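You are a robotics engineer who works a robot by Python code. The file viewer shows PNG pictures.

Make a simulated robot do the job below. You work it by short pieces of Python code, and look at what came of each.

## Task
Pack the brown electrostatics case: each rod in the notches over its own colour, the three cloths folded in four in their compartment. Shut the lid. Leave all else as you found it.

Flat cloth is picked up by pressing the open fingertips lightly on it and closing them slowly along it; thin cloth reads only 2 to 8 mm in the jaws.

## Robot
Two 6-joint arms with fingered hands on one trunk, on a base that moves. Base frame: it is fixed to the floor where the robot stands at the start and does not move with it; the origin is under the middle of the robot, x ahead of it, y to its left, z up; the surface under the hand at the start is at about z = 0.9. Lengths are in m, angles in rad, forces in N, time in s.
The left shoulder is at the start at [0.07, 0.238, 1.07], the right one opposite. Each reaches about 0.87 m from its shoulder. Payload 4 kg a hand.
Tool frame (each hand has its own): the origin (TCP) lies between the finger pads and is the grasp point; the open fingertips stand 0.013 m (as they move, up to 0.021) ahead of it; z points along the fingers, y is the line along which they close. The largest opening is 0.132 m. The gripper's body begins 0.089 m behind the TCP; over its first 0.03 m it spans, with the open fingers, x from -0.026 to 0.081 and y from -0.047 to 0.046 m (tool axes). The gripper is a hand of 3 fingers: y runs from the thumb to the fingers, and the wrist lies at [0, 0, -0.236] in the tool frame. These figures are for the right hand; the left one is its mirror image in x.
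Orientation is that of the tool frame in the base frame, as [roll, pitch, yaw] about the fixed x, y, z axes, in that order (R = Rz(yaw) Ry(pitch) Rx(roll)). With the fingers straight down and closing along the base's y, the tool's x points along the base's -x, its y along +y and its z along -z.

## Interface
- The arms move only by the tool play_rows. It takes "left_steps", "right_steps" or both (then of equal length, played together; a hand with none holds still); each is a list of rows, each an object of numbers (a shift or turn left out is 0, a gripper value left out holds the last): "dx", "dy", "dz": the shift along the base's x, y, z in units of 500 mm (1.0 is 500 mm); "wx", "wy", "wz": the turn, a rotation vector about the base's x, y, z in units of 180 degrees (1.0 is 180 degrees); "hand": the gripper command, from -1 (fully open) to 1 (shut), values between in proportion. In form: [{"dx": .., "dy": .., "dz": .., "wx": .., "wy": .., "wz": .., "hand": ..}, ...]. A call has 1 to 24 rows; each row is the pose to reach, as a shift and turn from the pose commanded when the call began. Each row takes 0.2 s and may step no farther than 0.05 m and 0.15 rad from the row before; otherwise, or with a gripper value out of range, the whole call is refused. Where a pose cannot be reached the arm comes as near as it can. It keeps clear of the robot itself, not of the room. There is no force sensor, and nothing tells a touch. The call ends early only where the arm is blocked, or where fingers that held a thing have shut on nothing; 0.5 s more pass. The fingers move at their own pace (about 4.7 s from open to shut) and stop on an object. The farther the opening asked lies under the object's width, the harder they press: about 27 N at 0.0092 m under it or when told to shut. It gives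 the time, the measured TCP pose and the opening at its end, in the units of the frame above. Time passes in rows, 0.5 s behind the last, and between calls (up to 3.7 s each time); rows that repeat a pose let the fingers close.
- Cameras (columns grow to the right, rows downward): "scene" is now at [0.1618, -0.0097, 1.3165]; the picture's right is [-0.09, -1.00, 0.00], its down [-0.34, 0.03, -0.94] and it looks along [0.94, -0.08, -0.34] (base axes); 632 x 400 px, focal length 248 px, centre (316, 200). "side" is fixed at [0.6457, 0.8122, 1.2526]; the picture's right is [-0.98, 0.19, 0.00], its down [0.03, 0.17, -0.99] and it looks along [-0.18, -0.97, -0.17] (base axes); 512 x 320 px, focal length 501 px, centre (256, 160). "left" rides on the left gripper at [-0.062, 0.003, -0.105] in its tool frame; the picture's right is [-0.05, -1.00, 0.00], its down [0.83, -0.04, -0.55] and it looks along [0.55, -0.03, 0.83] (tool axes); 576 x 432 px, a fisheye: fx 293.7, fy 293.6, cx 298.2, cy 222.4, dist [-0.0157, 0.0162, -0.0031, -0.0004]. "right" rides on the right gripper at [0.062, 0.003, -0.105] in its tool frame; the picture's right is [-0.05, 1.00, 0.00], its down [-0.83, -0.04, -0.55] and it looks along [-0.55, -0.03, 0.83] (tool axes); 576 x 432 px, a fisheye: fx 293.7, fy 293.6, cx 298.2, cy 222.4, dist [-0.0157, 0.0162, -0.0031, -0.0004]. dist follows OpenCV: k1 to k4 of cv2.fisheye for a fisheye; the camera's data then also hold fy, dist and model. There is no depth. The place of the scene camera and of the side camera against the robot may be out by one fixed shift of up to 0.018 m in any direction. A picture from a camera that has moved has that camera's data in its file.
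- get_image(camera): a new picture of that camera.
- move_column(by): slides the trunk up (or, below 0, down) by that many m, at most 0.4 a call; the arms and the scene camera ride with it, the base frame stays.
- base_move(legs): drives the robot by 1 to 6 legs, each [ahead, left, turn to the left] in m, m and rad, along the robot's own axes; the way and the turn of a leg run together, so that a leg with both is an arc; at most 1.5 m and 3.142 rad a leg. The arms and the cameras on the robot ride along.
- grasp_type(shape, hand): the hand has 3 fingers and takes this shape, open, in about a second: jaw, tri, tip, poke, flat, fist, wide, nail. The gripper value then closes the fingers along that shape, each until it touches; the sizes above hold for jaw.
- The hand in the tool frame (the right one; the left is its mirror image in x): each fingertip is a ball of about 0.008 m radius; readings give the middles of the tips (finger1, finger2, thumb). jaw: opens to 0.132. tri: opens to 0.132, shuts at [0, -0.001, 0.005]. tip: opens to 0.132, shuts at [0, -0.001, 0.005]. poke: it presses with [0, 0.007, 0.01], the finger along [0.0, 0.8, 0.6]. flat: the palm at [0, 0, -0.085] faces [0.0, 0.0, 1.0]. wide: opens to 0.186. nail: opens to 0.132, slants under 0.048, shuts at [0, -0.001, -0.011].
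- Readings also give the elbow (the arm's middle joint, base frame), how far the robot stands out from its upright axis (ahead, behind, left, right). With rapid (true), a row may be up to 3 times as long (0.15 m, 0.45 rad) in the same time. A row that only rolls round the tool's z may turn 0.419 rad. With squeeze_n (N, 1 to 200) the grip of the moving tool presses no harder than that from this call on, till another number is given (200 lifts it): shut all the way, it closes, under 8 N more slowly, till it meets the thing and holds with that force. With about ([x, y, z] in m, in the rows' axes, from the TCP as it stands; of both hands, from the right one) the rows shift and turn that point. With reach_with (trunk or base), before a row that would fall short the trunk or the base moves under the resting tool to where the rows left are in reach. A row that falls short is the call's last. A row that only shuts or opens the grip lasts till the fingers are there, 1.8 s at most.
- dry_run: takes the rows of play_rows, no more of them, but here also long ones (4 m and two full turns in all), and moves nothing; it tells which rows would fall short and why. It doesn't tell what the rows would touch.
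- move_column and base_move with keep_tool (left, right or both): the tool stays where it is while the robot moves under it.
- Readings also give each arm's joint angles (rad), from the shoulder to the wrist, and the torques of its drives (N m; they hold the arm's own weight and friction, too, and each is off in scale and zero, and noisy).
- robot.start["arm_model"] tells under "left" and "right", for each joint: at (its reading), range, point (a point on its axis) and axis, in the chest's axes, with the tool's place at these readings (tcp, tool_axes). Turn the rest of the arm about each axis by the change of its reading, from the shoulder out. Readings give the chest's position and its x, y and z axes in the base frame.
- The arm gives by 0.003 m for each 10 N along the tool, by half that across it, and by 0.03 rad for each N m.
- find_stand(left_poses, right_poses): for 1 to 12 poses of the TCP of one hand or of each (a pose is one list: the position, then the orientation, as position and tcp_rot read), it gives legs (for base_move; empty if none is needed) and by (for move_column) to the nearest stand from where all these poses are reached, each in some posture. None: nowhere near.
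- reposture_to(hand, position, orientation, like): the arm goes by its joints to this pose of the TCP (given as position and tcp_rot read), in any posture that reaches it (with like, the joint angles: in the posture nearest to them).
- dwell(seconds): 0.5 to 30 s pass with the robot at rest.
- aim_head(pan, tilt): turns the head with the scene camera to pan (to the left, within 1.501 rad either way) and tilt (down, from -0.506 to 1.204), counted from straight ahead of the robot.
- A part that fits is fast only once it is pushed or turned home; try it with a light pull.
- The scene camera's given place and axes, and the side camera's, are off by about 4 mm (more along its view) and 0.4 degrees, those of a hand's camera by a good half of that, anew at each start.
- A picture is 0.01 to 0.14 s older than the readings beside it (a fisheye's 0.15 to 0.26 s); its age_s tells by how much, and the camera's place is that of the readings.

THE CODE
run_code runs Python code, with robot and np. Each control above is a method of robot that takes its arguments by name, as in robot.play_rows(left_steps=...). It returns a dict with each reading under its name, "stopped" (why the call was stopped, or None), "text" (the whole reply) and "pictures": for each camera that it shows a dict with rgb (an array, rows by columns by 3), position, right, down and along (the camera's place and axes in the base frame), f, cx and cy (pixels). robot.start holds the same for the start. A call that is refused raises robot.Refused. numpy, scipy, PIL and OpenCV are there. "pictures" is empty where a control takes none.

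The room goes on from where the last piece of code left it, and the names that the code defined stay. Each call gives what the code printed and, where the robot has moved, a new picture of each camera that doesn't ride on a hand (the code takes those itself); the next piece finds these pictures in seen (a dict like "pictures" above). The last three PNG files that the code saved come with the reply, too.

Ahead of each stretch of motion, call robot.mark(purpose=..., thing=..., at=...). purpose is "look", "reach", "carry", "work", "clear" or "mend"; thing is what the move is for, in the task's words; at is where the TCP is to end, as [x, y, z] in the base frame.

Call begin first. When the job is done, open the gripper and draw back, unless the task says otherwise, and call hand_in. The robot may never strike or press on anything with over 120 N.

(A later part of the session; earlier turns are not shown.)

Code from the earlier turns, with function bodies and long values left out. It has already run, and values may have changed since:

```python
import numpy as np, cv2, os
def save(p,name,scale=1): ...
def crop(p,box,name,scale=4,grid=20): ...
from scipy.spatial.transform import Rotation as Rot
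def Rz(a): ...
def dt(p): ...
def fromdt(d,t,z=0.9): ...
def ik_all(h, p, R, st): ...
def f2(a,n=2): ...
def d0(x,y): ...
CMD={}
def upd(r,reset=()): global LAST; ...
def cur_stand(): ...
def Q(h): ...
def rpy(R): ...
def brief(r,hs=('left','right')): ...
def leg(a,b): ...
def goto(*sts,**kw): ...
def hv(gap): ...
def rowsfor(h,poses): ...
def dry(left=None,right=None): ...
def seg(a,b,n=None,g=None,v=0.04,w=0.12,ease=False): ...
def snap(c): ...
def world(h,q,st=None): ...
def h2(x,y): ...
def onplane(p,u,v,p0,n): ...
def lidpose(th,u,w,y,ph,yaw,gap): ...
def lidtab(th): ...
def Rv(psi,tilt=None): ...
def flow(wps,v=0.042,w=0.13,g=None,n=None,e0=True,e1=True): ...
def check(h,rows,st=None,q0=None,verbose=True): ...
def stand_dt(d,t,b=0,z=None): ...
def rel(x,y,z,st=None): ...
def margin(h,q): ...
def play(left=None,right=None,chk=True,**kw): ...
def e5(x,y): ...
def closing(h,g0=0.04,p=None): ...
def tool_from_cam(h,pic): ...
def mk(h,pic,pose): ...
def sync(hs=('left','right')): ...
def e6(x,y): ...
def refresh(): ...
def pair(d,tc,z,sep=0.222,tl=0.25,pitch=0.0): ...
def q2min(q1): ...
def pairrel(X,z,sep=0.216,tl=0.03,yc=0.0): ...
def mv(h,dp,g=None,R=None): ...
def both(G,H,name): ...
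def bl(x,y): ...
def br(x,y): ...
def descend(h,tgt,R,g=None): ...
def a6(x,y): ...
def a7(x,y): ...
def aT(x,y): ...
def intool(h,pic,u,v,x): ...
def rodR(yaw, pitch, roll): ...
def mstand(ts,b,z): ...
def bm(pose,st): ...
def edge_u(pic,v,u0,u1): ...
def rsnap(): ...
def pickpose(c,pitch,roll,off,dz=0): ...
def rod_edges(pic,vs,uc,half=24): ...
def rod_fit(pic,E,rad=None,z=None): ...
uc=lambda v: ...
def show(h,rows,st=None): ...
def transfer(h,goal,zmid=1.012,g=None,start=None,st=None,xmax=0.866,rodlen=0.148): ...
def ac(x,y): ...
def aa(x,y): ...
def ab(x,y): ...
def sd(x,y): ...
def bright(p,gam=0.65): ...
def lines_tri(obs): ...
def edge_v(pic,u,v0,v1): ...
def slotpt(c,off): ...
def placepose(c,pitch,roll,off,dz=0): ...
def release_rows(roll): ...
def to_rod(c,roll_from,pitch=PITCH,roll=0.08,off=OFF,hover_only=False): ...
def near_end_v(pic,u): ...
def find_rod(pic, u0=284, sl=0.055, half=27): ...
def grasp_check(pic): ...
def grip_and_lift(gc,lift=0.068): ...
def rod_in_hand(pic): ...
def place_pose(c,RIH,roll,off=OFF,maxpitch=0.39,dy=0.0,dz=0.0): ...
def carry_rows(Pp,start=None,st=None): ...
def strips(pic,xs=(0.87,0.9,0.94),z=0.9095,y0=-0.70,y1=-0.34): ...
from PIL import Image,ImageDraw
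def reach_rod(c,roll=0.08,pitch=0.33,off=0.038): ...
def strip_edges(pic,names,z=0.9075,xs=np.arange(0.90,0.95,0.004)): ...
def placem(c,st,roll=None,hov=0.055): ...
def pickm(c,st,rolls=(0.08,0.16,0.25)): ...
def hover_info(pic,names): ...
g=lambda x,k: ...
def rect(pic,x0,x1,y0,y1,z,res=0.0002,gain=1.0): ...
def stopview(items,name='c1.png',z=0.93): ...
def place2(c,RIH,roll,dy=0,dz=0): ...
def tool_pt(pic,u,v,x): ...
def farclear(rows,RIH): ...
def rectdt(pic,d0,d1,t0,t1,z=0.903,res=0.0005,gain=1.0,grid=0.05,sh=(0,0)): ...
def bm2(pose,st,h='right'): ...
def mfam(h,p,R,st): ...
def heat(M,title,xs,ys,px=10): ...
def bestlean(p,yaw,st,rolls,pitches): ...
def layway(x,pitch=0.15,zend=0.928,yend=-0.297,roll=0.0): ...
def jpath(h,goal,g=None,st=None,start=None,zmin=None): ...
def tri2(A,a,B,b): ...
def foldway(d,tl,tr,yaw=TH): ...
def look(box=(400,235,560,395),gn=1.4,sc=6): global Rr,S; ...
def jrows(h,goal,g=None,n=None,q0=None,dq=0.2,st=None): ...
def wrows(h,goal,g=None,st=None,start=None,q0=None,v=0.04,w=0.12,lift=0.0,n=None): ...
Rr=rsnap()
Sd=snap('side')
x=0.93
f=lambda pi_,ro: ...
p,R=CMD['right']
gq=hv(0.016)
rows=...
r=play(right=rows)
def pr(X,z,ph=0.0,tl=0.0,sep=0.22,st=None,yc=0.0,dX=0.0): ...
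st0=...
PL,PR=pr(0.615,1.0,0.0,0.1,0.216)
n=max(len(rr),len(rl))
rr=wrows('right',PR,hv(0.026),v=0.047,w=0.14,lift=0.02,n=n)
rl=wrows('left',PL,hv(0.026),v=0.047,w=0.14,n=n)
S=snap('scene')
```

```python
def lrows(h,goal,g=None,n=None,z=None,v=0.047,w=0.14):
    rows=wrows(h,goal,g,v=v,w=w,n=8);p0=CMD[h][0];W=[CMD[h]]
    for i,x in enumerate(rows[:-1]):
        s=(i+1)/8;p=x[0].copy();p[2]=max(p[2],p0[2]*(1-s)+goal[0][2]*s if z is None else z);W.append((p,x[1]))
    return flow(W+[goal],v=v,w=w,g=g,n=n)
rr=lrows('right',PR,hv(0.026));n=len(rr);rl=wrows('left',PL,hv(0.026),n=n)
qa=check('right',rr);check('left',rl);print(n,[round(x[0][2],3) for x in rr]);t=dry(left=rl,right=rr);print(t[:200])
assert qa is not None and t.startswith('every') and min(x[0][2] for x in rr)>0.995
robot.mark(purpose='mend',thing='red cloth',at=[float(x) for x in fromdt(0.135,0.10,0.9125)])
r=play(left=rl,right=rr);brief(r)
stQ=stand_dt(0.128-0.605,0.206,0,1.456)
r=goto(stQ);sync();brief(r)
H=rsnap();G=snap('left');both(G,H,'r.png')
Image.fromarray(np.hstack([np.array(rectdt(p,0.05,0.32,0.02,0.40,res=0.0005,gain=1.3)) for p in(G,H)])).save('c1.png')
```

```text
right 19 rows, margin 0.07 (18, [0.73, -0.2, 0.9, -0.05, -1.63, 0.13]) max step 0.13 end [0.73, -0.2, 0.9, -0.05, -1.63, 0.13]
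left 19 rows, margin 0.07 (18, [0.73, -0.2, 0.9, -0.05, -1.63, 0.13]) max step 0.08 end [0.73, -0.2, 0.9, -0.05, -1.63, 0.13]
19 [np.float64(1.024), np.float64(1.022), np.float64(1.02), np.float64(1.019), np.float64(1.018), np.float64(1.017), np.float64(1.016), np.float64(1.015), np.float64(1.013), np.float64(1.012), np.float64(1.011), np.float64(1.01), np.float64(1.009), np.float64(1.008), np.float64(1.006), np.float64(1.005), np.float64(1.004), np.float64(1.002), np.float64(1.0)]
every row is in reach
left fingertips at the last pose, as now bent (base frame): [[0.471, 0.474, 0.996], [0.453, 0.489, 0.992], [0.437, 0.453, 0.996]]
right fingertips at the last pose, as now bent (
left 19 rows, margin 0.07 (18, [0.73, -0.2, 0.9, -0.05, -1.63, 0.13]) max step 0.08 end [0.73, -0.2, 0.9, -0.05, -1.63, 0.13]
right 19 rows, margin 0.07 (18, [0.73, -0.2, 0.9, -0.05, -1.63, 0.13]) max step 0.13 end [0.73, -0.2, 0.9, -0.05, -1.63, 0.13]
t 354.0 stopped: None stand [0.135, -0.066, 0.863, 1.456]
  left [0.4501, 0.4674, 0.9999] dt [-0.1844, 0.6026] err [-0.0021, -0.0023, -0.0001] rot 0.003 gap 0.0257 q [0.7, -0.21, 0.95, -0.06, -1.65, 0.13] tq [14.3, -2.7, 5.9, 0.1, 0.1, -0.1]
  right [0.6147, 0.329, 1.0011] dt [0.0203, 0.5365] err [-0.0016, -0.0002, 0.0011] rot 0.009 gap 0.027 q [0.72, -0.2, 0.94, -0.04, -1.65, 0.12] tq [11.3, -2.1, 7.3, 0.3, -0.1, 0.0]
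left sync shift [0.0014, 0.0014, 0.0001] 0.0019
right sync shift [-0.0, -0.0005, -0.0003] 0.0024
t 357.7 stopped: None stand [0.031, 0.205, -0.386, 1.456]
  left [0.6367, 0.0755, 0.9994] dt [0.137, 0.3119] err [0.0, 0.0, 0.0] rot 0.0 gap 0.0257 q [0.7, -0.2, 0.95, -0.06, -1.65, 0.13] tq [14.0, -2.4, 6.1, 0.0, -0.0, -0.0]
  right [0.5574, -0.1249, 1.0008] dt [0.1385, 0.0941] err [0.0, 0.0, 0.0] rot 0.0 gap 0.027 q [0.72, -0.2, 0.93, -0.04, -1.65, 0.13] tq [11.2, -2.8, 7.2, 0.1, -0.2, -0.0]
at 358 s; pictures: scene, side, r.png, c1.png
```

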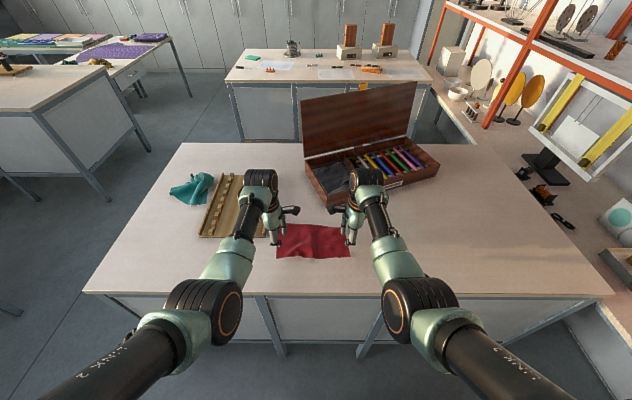

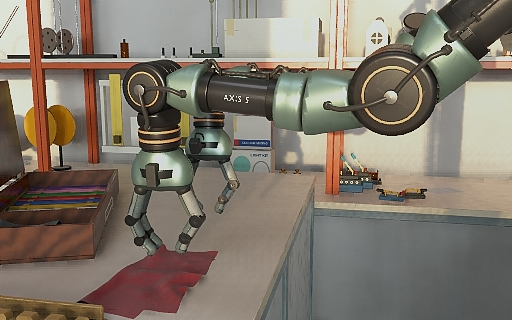

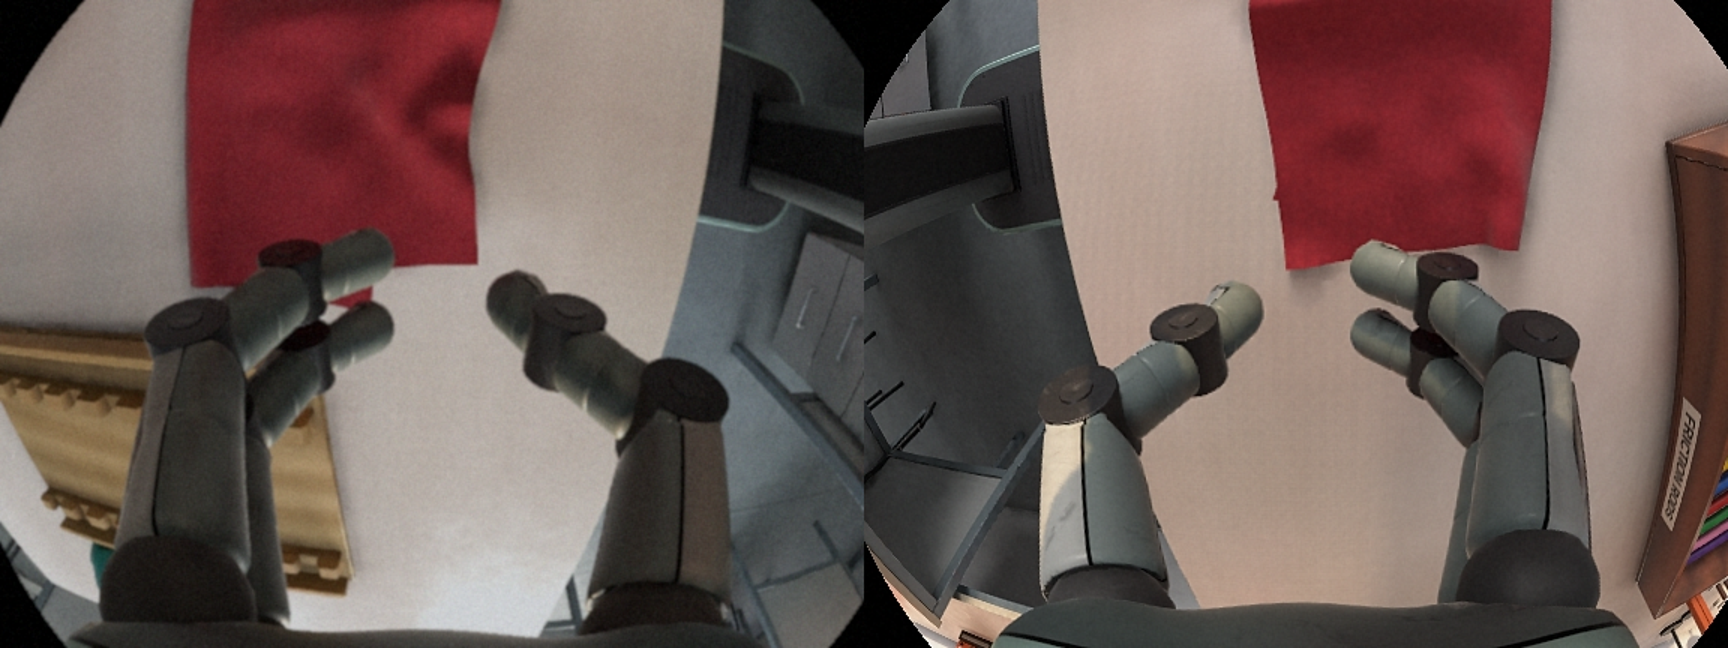

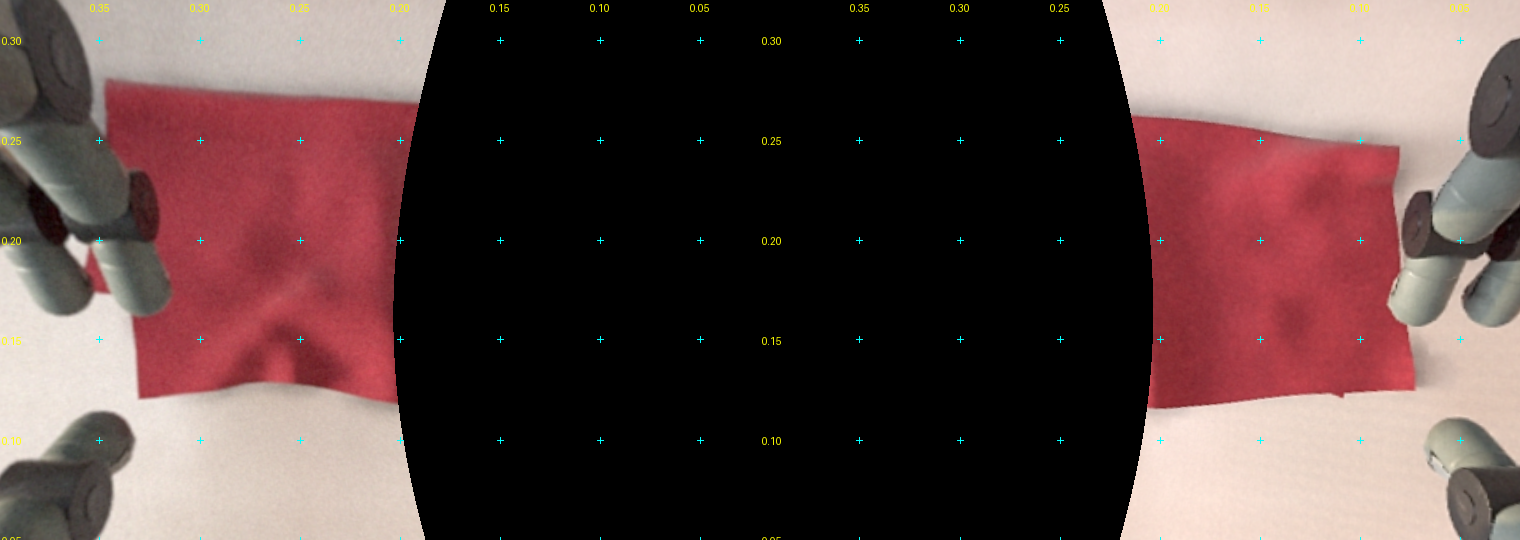

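```python
def Rh(h,ph,tl,psi=None):
    st=cur_stand();psi=st[2] if psi is None else psi;n=Rz(psi)[:,0];l=Rz(psi)[:,1];s=1 if h=='left' else -1
    return Rot.from_rotvec(-s*tl*n).as_matrix()@Rot.from_rotvec(-ph*l).as_matrix()@Rv(psi)
tL=fromdt(0.140,0.312,0.9112);tR=fromdt(0.144,0.093,0.9112);RL=Rh('left',0.06,0.02);RR=Rh('right',0.06,0.02)
r=play(left=descend('left',tL,RL,hv(0.026)),right=descend('right',tR,RR,hv(0.026)),squeeze_n=15);brief(r);print(LAST['left_fingertips'],LAST['right_fingertips'])
r=play(left=closing('left',0.026),right=closing('right',0.026),chk=False);brief(r);print(LAST['left_fingertips'],LAST['right_fingertips'])
H=rsnap();G=snap('left');both(G,H,'r.png')
```

```text
left 7 rows, margin 0.05 (2, [0.7, -0.21, 0.77, -0.12, -1.44, 0.15]) max step 0.11 end [0.75, -0.21, 0.58, -0.15, -1.28, 0.17]
right 7 rows, margin 0.06 (2, [0.72, -0.21, 0.74, -0.12, -1.43, 0.15]) max step 0.12 end [0.78, -0.2, 0.53, -0.14, -1.26, 0.18]
t 359.6 stopped: None stand [0.028, 0.207, -0.386, 1.457]
  left [0.639, 0.0748, 0.9151] dt [0.1386, 0.3102] err [-0.0019, -0.0011, 0.0039] rot 0.003 gap 0.0262 q [0.75, -0.21, 0.59, -0.15, -1.29, 0.17] tq [11.9, -2.5, 3.1, 0.2, 0.5, 0.0]
  right [0.5621, -0.1274, 0.9153] dt [0.1436, 0.094] err [0.0, 0.001, 0.0041] rot 0.004 gap 0.0269 q [0.79, -0.2, 0.53, -0.14, -1.26, 0.18] tq [9.8, -2.1, 4.3, 0.3, 0.3, 0.0]
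[[-0.0119, 0.0213, 0.0049], [0.0115, 0.0214, 0.0051], [-0.0006, -0.0215, 0.0028]] [[0.0122, 0.0205, 0.0047], [-0.0122, 0.0209, 0.0044], [0.0006, -0.0214, 0.0041]]
t 363.0 stopped: None stand [0.028, 0.207, -0.386, 1.456]
  left [0.6395, 0.0744, 0.9152] dt [0.1392, 0.31] err [-0.0014, -0.0015, 0.004] rot 0.007 gap 0.0 q [0.74, -0.21, 0.6, -0.15, -1.29, 0.17] tq [10.2, -2.5, 2.9, 0.1, 0.3, -0.0]
  right [0.5616, -0.1272, 0.9133] dt [0.1431, 0.094] err [-0.0005, 0.0012, 0.0021] rot 0.005 gap 0.0044 q [0.78, -0.2, 0.53, -0.14, -1.26, 0.18] tq [10.5, -2.4, 5.5, -0.1, 0.1, 0.0]
[[-0.0116, -0.0013, 0.0041], [0.0113, 0.006, 0.0056], [-0.0002, -0.0058, 0.0043]] [[0.0128, 0.007, 0.0039], [-0.012, 0.0069, 0.0038], [0.0008, -0.0059, 0.0025]]
at 363 s; pictures: scene, side, r.png
```

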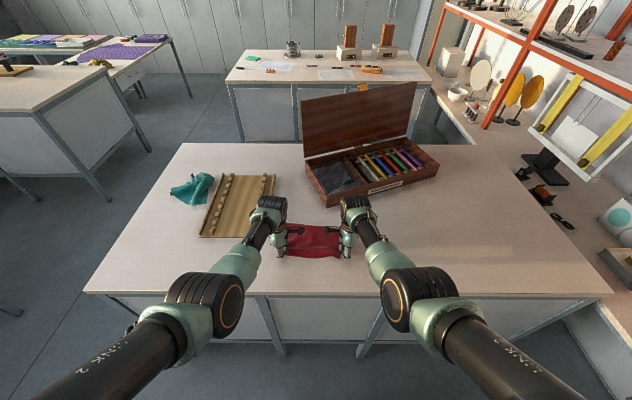

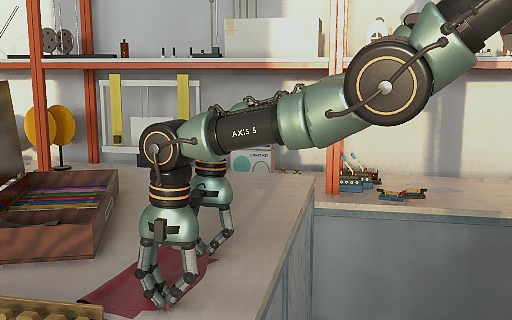

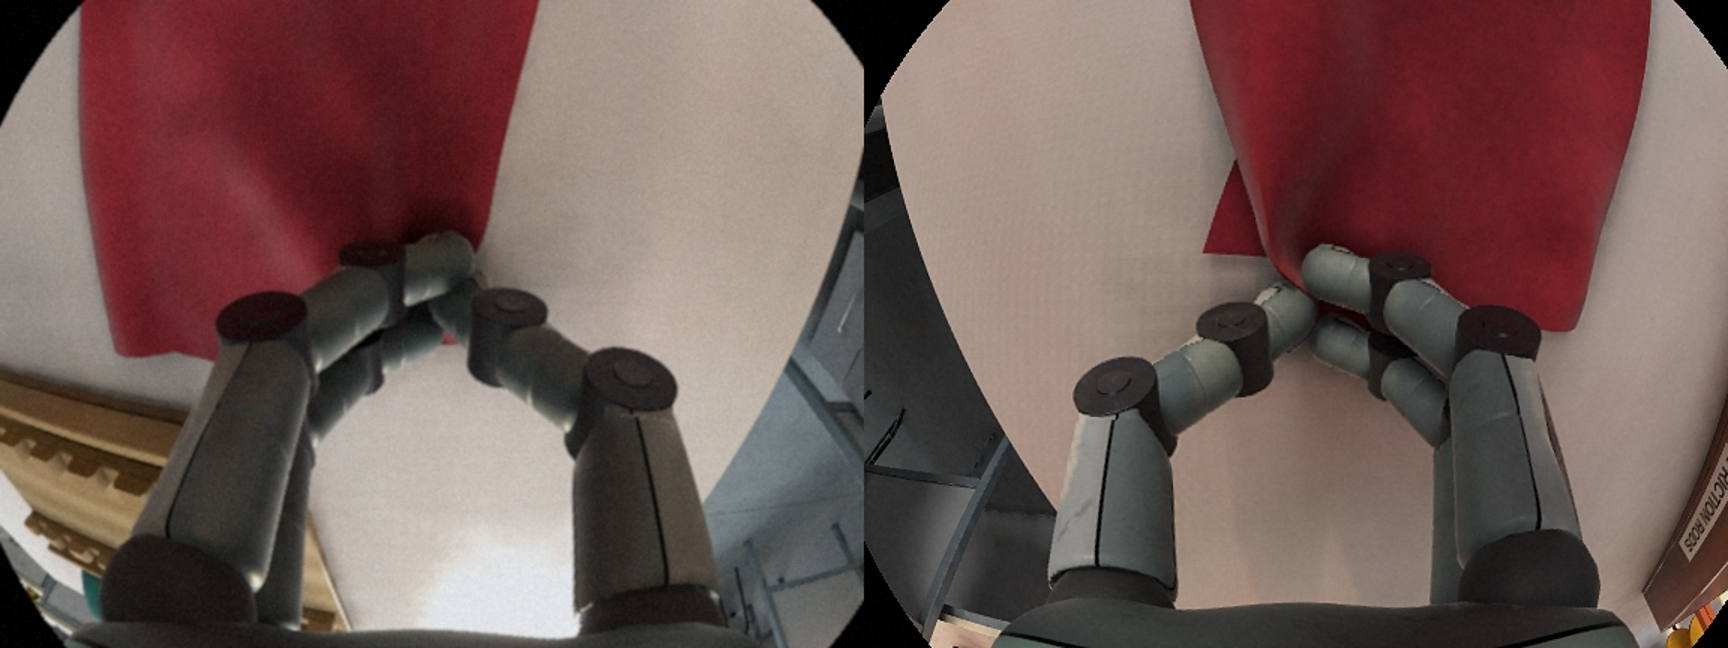

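```python
RL=Rh('left',0.02,0.0)
r=play(left=[(tL+[0,0,0.012],RL,1.0),(tL+[0,0,0.016],RL,hv(0.02)),(tL+[0,0,0.016],RL,hv(0.052))]);brief(r,['left'])
G=snap('left');save(G,'r.png',2);rectdt(G,0.08,0.24,0.22,0.38,res=0.0002,gain=1.5,grid=0.02).save('c1.png')
```

```text
left 3 rows, margin 0.08 (1, [0.81, -0.21, 0.52, -0.15, -1.32, 0.19]) max step 0.13 end [0.81, -0.21, 0.52, -0.15, -1.32, 0.19]
t 364.4 stopped: None stand [0.03, 0.206, -0.386, 1.456]
  left [0.6389, 0.0749, 0.9276] dt [0.1385, 0.3103] err [-0.002, -0.001, 0.0004] rot 0.003 gap 0.0524 q [0.78, -0.22, 0.58, -0.16, -1.35, 0.18] tq [15.0, -3.2, 5.5, -0.0, 0.1, -0.0]
at 364 s; pictures: scene, side, r.png, c1.png
```

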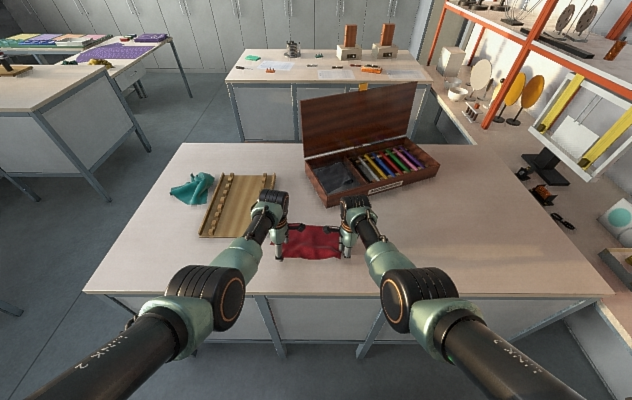

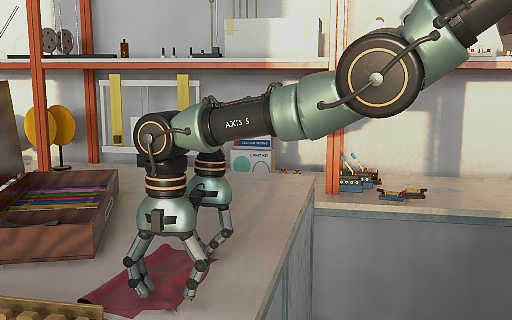

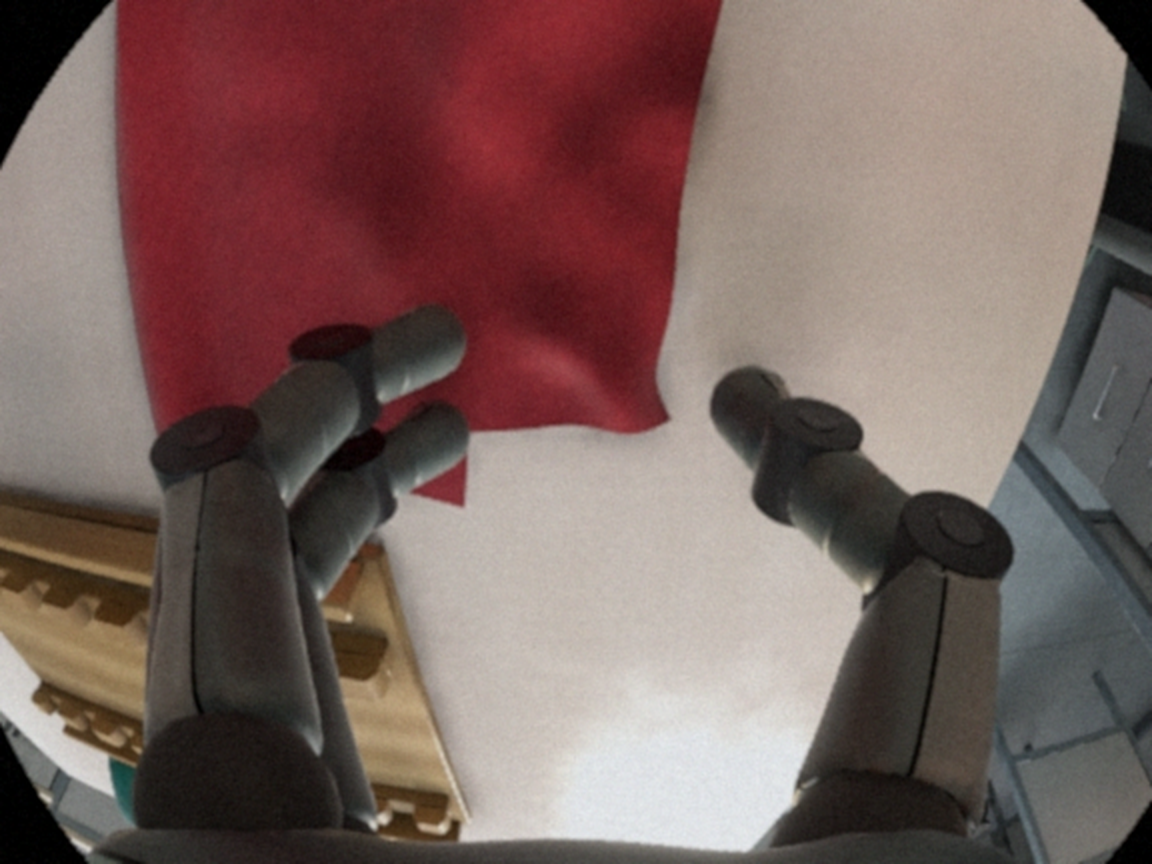

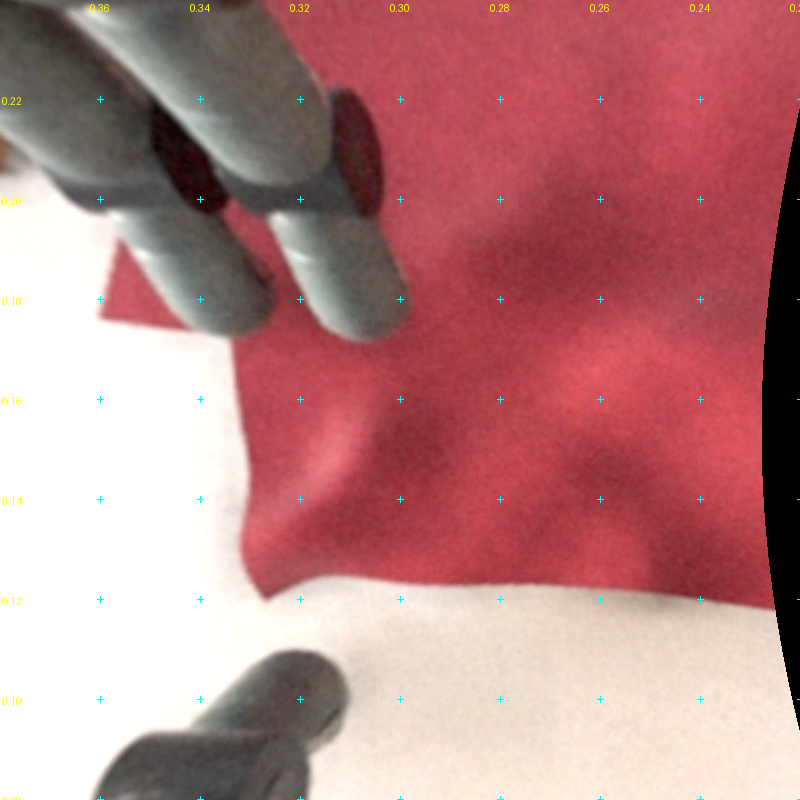

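```python
tL=fromdt(0.1475,0.311,0.9112);RL=Rh('left',0.03,0.0)
r=play(left=[(tL+[0,0,dz],RL,hv(0.052)) for dz in(0.009,0.003,0)]);brief(r,['left']);print(LAST['left_fingertips'])
r=play(left=closing('left',0.052),chk=False);brief(r);print(LAST['left_fingertips'])
H=rsnap();G=snap('left');both(G,H,'r.png')
```

```text
left row 1 no ik [0.648, 0.072, 0.914]
t 365.5 stopped: None stand [0.029, 0.206, -0.386, 1.456]
  left [0.6468, 0.0703, 0.9147] dt [0.1475, 0.309] err [-0.0007, -0.0019, 0.0035] rot 0.003 gap 0.0524 q [0.97, -0.21, 0.18, -0.13, -1.14, 0.22] tq [13.1, -1.8, 3.1, 0.1, 0.1, -0.0]
[[-0.012, 0.0338, 0.005], [0.0121, 0.0337, 0.0054], [-0.0003, -0.0355, 0.0041]]
t 368.3 stopped: None stand [0.03, 0.206, -0.386, 1.456]
  left [0.6463, 0.0712, 0.9131] dt [0.1467, 0.3096] err [-0.0012, -0.001, 0.0019] rot 0.003 gap 0.01 q [0.97, -0.21, 0.19, -0.13, -1.14, 0.22] tq [13.4, -2.2, 3.5, -0.0, -0.2, -0.0]
  right [0.5627, -0.1274, 0.9132] dt [0.1442, 0.0942] err [0.0006, 0.001, 0.002] rot 0.005 gap 0.0046 q [0.78, -0.21, 0.55, -0.14, -1.27, 0.18] tq [10.4, -2.1, 4.9, 0.1, -0.1, 0.0]
[[-0.0121, 0.0087, 0.0027], [0.0119, 0.0095, 0.0034], [0.0, -0.0064, -0.0003]]
at 368 s; pictures: scene, side, r.png
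```

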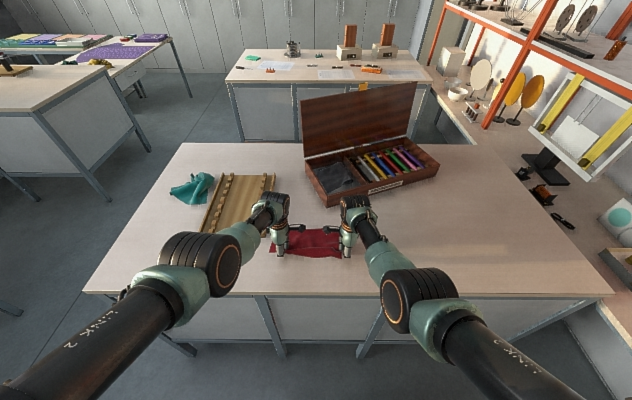

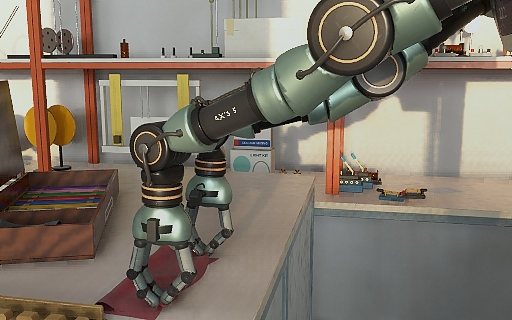

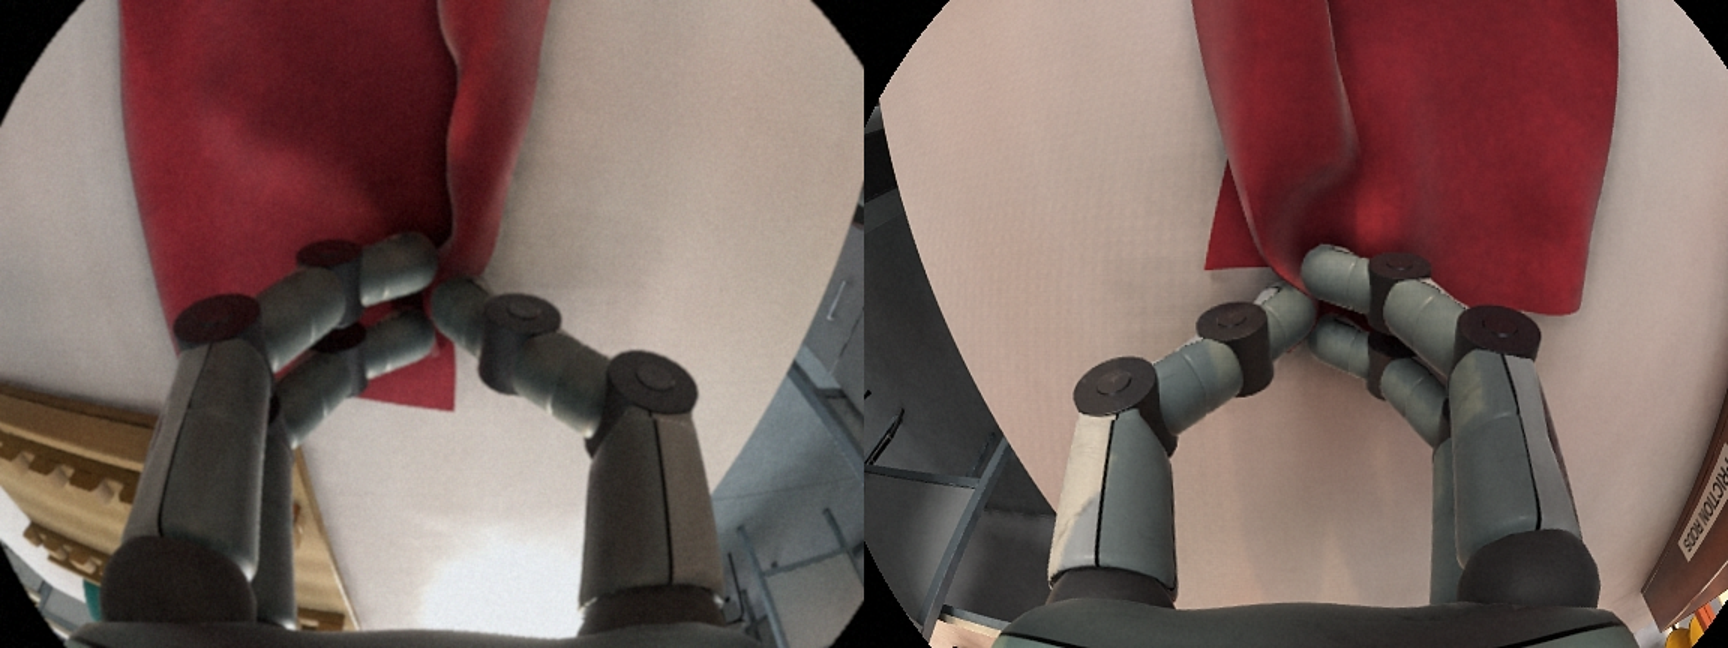

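```python
robot.mark(purpose='work',thing='red cloth',at=[float(x) for x in fromdt(0.15,0.093,1.085)])
st=cur_stand();yc=0.202-dt(np.array(st[:2]))[1];print(yc)
def pflow(ways,v=0.025,w=0.09,g=1.0):
    L=[CMD['left']]+[w_[0] for w_ in ways];R=[CMD['right']]+[w_[1] for w_ in ways]
    n=max(len(flow(L,v=v,w=w)),len(flow(R,v=v,w=w)));return dict(left=flow(L,v=v,w=w,g=g,n=n),right=flow(R,v=v,w=w,g=g,n=n))
P_=pflow([pr(0.63,0.94,0.05,0.03,0.218,yc=yc),pr(0.645,1.0,0.05,0.05,0.219,yc=yc)],v=0.02)
r=play(**P_);brief(r)
def look2(box=(250,190,380,300),gn=1.3,sc=8):
    global H,G,S,Sd
    H=rsnap();G=snap('left');both(G,H,'r.png');S=snap('scene');S_=dict(S);S_['rgb']=g(S['rgb'].astype(float),gn);crop(S_,box,'c1.png',sc,20)
look2();Sd=snap('side');crop(Sd,(70,190,260,320),'c2.png',5,20)
```

```text
4.490993017777778e-05
left 6 rows, margin 0.07 (0, [0.88, -0.2, 0.37, -0.13, -1.23, 0.2]) max step 0.18 end [0.84, -0.2, 0.72, -0.09, -1.51, 0.15]
right 6 rows, margin 0.08 (0, [0.8, -0.2, 0.52, -0.13, -1.27, 0.18]) max step 0.06 end [0.84, -0.2, 0.72, -0.09, -1.51, 0.15]
t 370.6 stopped: None stand [0.031, 0.205, -0.386, 1.456]
  left [0.6666, 0.0632, 1.0002] dt [0.1686, 0.3099] err [-0.0018, -0.0016, 0.0002] rot 0.004 gap 0.0063 q [0.82, -0.21, 0.76, -0.1, -1.52, 0.15] tq [15.3, -2.0, 5.6, -0.0, 0.1, -0.1]
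  right [0.5859, -0.1382, 1.0003] dt [0.1698, 0.0929] err [-0.0001, -0.0001, 0.0003] rot 0.004 gap 0.0044 q [0.83, -0.21, 0.74, -0.1, -1.52, 0.15] tq [12.0, -1.7, 7.3, 0.0, -0.1, -0.0]
at 371 s; pictures: scene, side, r.png, c1.png, c2.png
```

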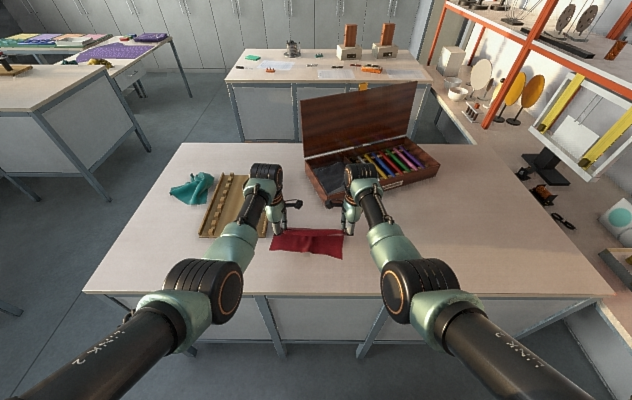

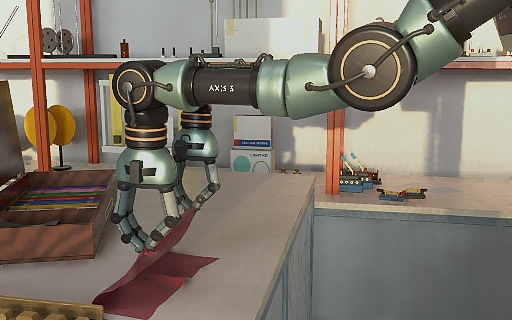

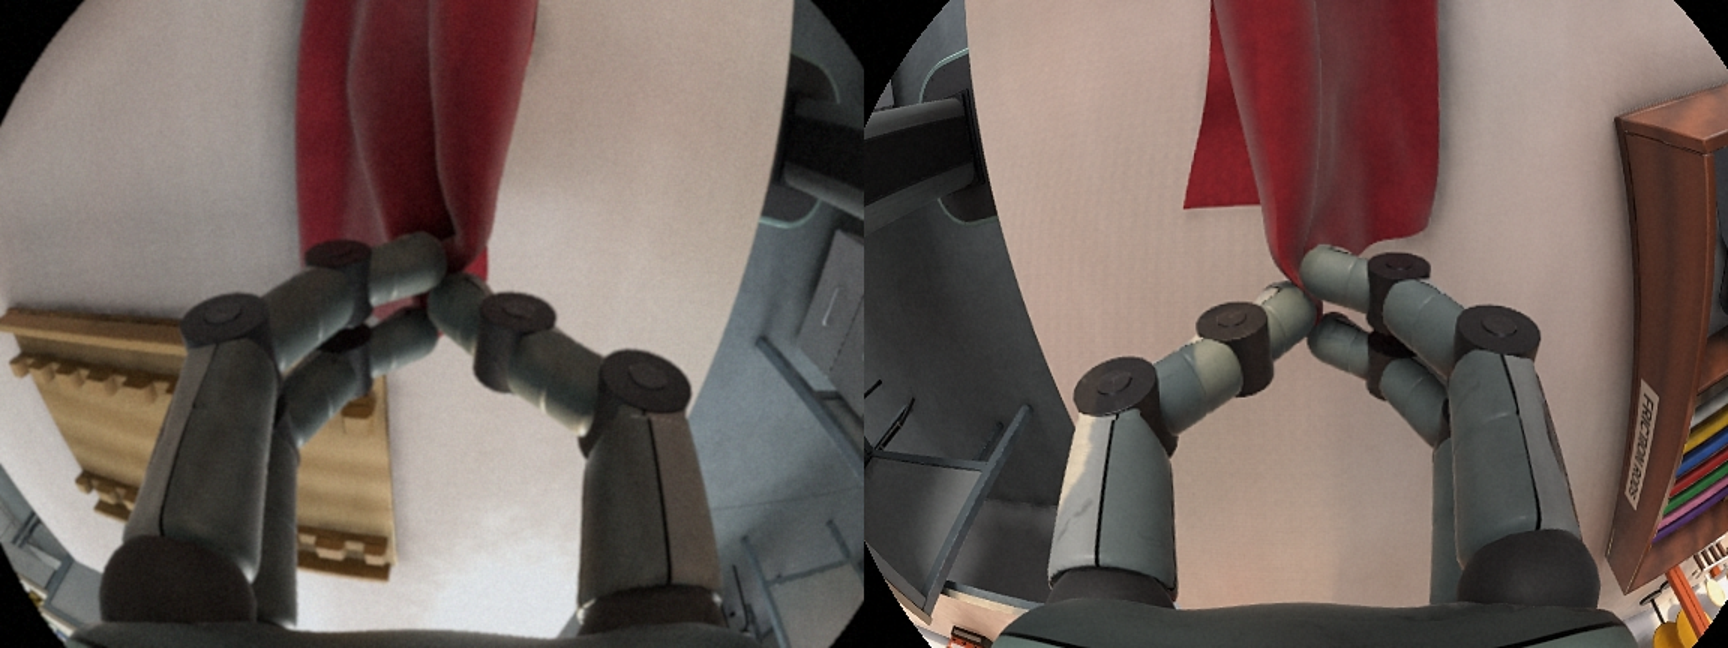

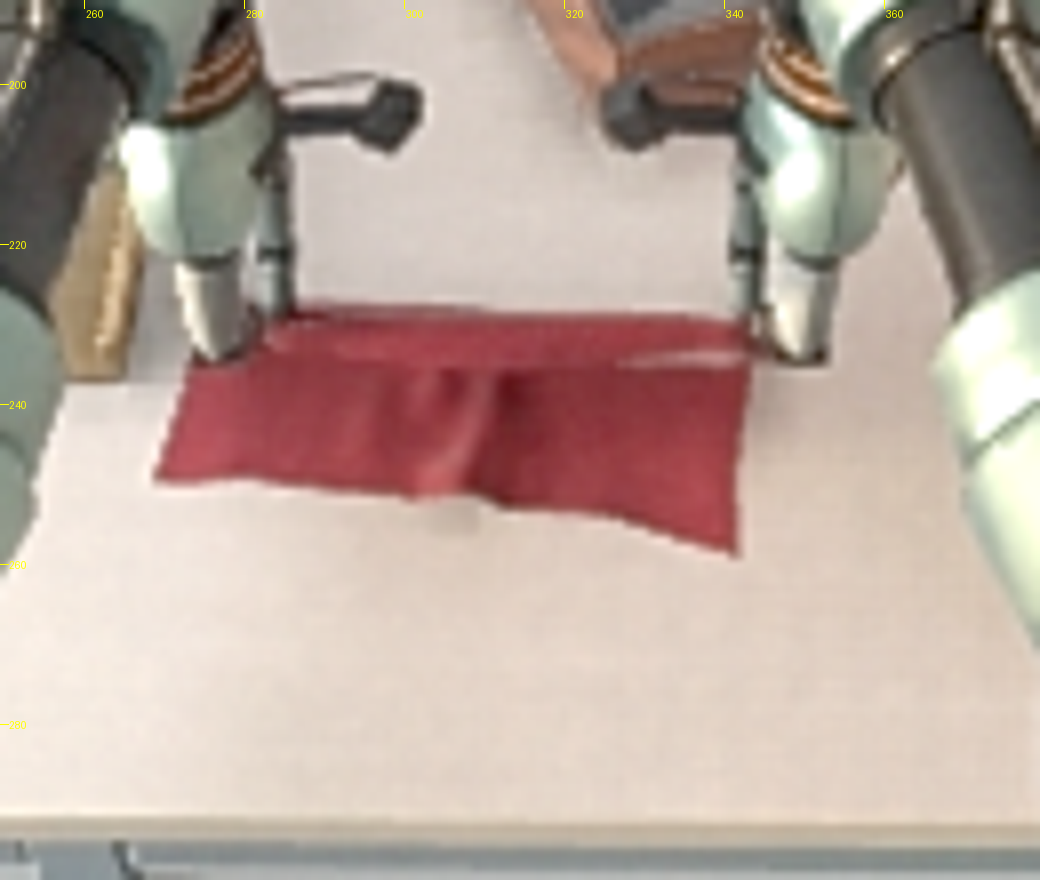

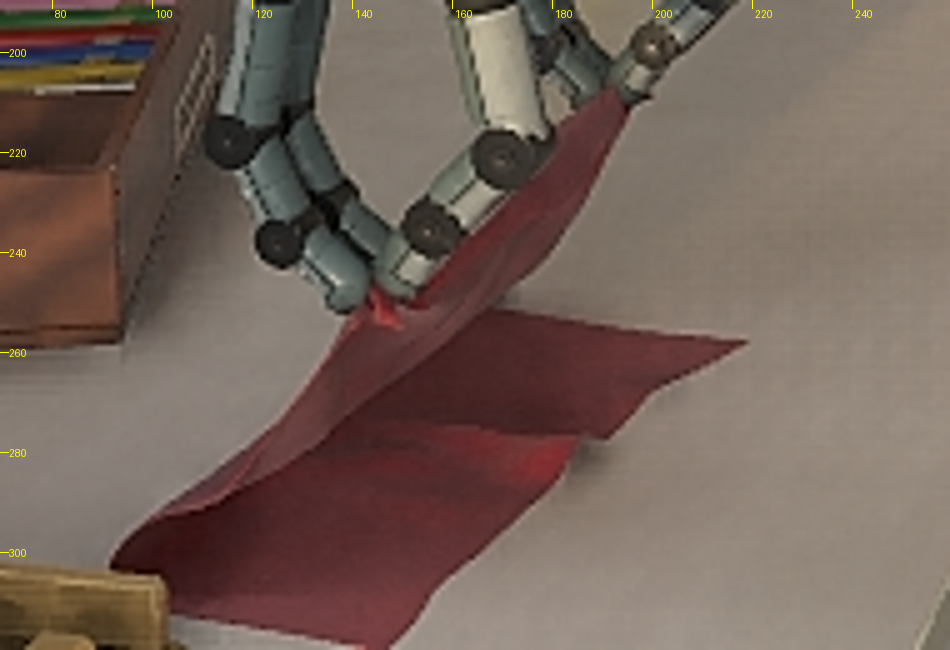

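```python
P_=pflow([pr(0.635,1.05,-0.03,0.08,0.219),pr(0.618,1.09,-0.1,0.1,0.219)],v=0.025)
r=play(**P_);brief(r)
r=goto(stand_dt(-0.648,0.203,0));sync();brief(r)
P_=pflow([pr(0.612,1.04,-0.1,0.08,0.219),pr(0.612,0.992,-0.05,0.06,0.219)],v=0.025)
r=play(**P_);brief(r)
look2(box=(250,190,380,300))
```

```text
left 5 rows, margin 0.09 (0, [0.84, -0.2, 0.75, -0.08, -1.56, 0.15]) max step 0.1 end [0.88, -0.2, 0.92, -0.01, -1.89, 0.15]
right 5 rows, margin 0.09 (0, [0.84, -0.2, 0.75, -0.08, -1.56, 0.15]) max step 0.1 end [0.88, -0.2, 0.92, -0.01, -1.89, 0.15]
t 372.2 stopped: None stand [0.031, 0.205, -0.386, 1.456]
  left [0.6426, 0.0736, 1.0907] dt [0.1424, 0.3105] err [-0.0022, -0.0009, 0.0007] rot 0.003 gap 0.0027 q [0.87, -0.2, 0.94, -0.01, -1.9, 0.15] tq [16.5, -2.5, 5.5, -0.0, 0.1, 0.0]
  right [0.561, -0.1283, 1.0908] dt [0.143, 0.0927] err [-0.0014, 0.0002, 0.0008] rot 0.004 gap 0.0044 q [0.87, -0.2, 0.94, -0.01, -1.9, 0.14] tq [12.6, -1.4, 6.7, 0.2, -0.1, 0.0]
left sync shift [0.0027, 0.001, -0.0008] 0.0007
right sync shift [0.0034, -0.0022, -0.002] 0.0065
t 374.3 stopped: None stand [-0.132, 0.272, -0.387, 1.456]
  left [0.4807, 0.1392, 1.0914] dt [-0.0302, 0.3121] err [0.0, 0.0, 0.0] rot 0.0 gap 0.0005 q [0.87, -0.2, 0.94, -0.01, -1.9, 0.15] tq [16.3, -1.9, 5.5, 0.1, 0.1, 0.0]
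  right [0.3993, -0.0628, 1.0914] dt [-0.0276, 0.0916] err [0.0, 0.0, 0.0] rot 0.0 gap 0.0044 q [0.88, -0.2, 0.93, -0.01, -1.9, 0.14] tq [12.8, -1.7, 6.7, 0.3, -0.1, 0.0]
left 6 rows, margin 0.08 (5, [0.78, -0.2, 0.78, -0.08, -1.62, 0.14]) max step 0.06 end [0.78, -0.2, 0.78, -0.08, -1.62, 0.14]
right 6 rows, margin 0.08 (5, [0.78, -0.2, 0.78, -0.08, -1.62, 0.14]) max step 0.06 end [0.78, -0.2, 0.78, -0.08, -1.62, 0.14]
t 376.5 stopped: None stand [-0.129, 0.271, -0.387, 1.456]
  left [0.4759, 0.1413, 0.9918] dt [-0.0375, 0.3103] err [-0.0007, -0.0015, -0.0002] rot 0.003 gap 0.0005 q [0.77, -0.21, 0.82, -0.08, -1.63, 0.14] tq [14.7, -3.5, 6.0, -0.1, 0.1, -0.0]
  right [0.392, -0.0586, 0.9925] dt [-0.0398, 0.0935] err [-0.002, 0.0014, 0.0005] rot 0.008 gap 0.0044 q [0.75, -0.21, 0.85, -0.09, -1.64, 0.13] tq [11.6, -2.8, 7.2, 0.1, -0.2, 0.0]
at 378 s; pictures: scene, side, r.png, c1.png
```

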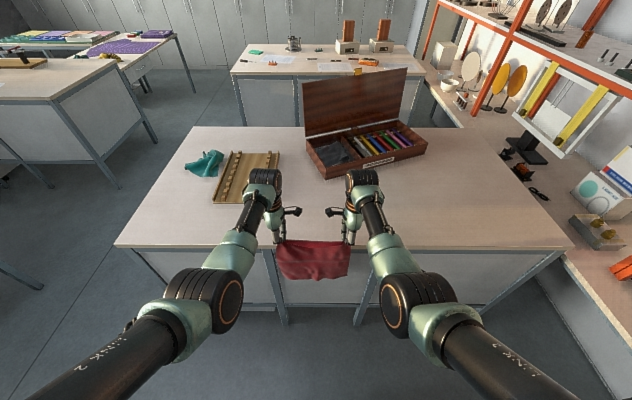

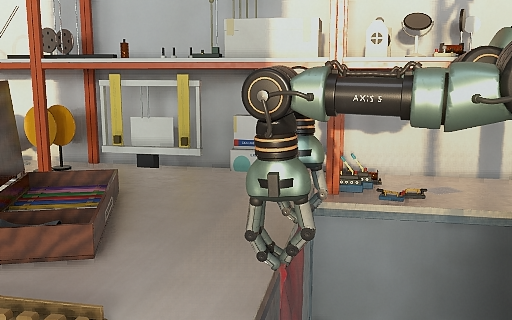

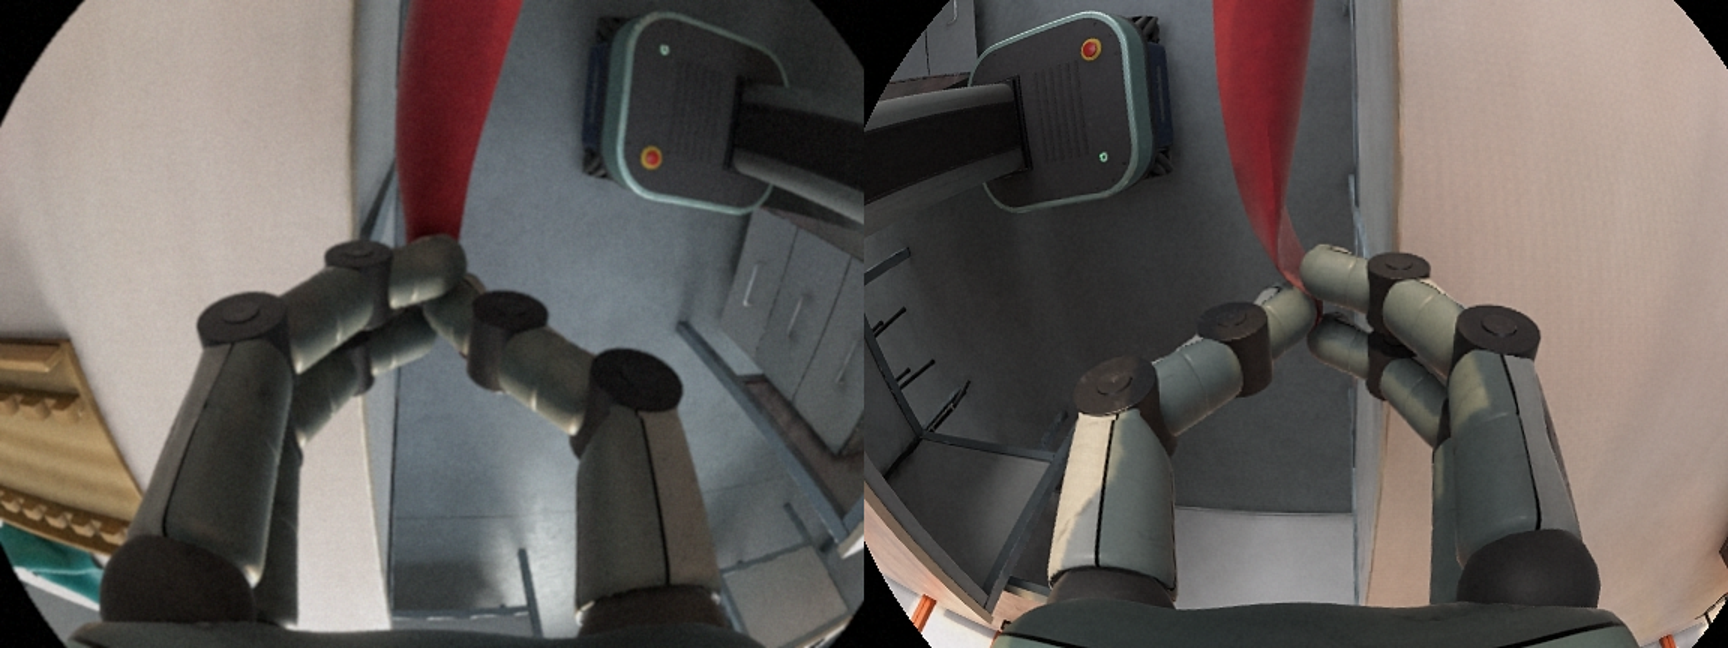

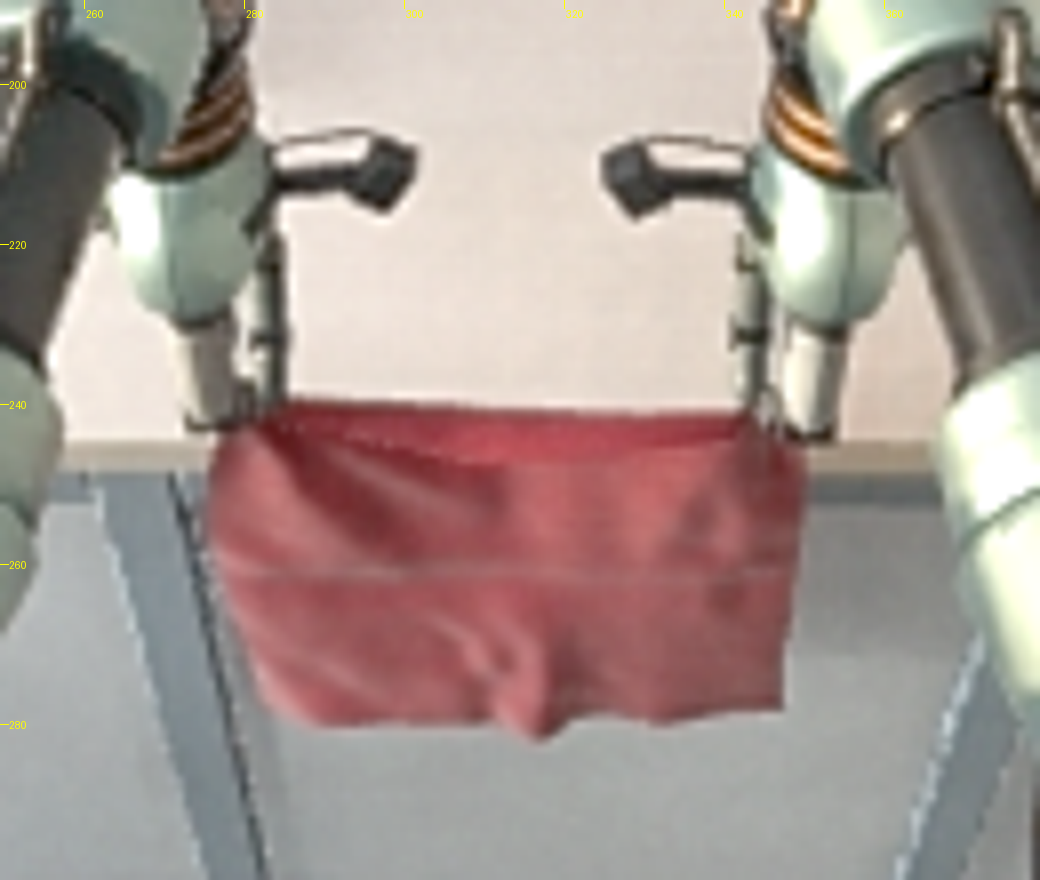

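```python
print(LAST['left_fingertips'],LAST['right_fingertips'])
G_=dict(G);G_['rgb']=g(G['rgb'].astype(float),2.5);crop(G_,(220,100,360,260),'c1.png',6,20)
Sd=snap('side');Sd['rgb']=g(Sd['rgb'].astype(float),1.5);crop(Sd,(240,220,330,320),'c2.png',9,20)
```

```text
[[-0.0113, 0.0012, 0.0024], [0.0122, 0.0081, 0.0045], [0.0007, -0.0037, 0.0027]] [[0.0113, 0.007, 0.0042], [-0.012, 0.0069, 0.0038], [0.0008, -0.0059, 0.0025]]
at 380 s; pictures: c1.png, c2.png
```

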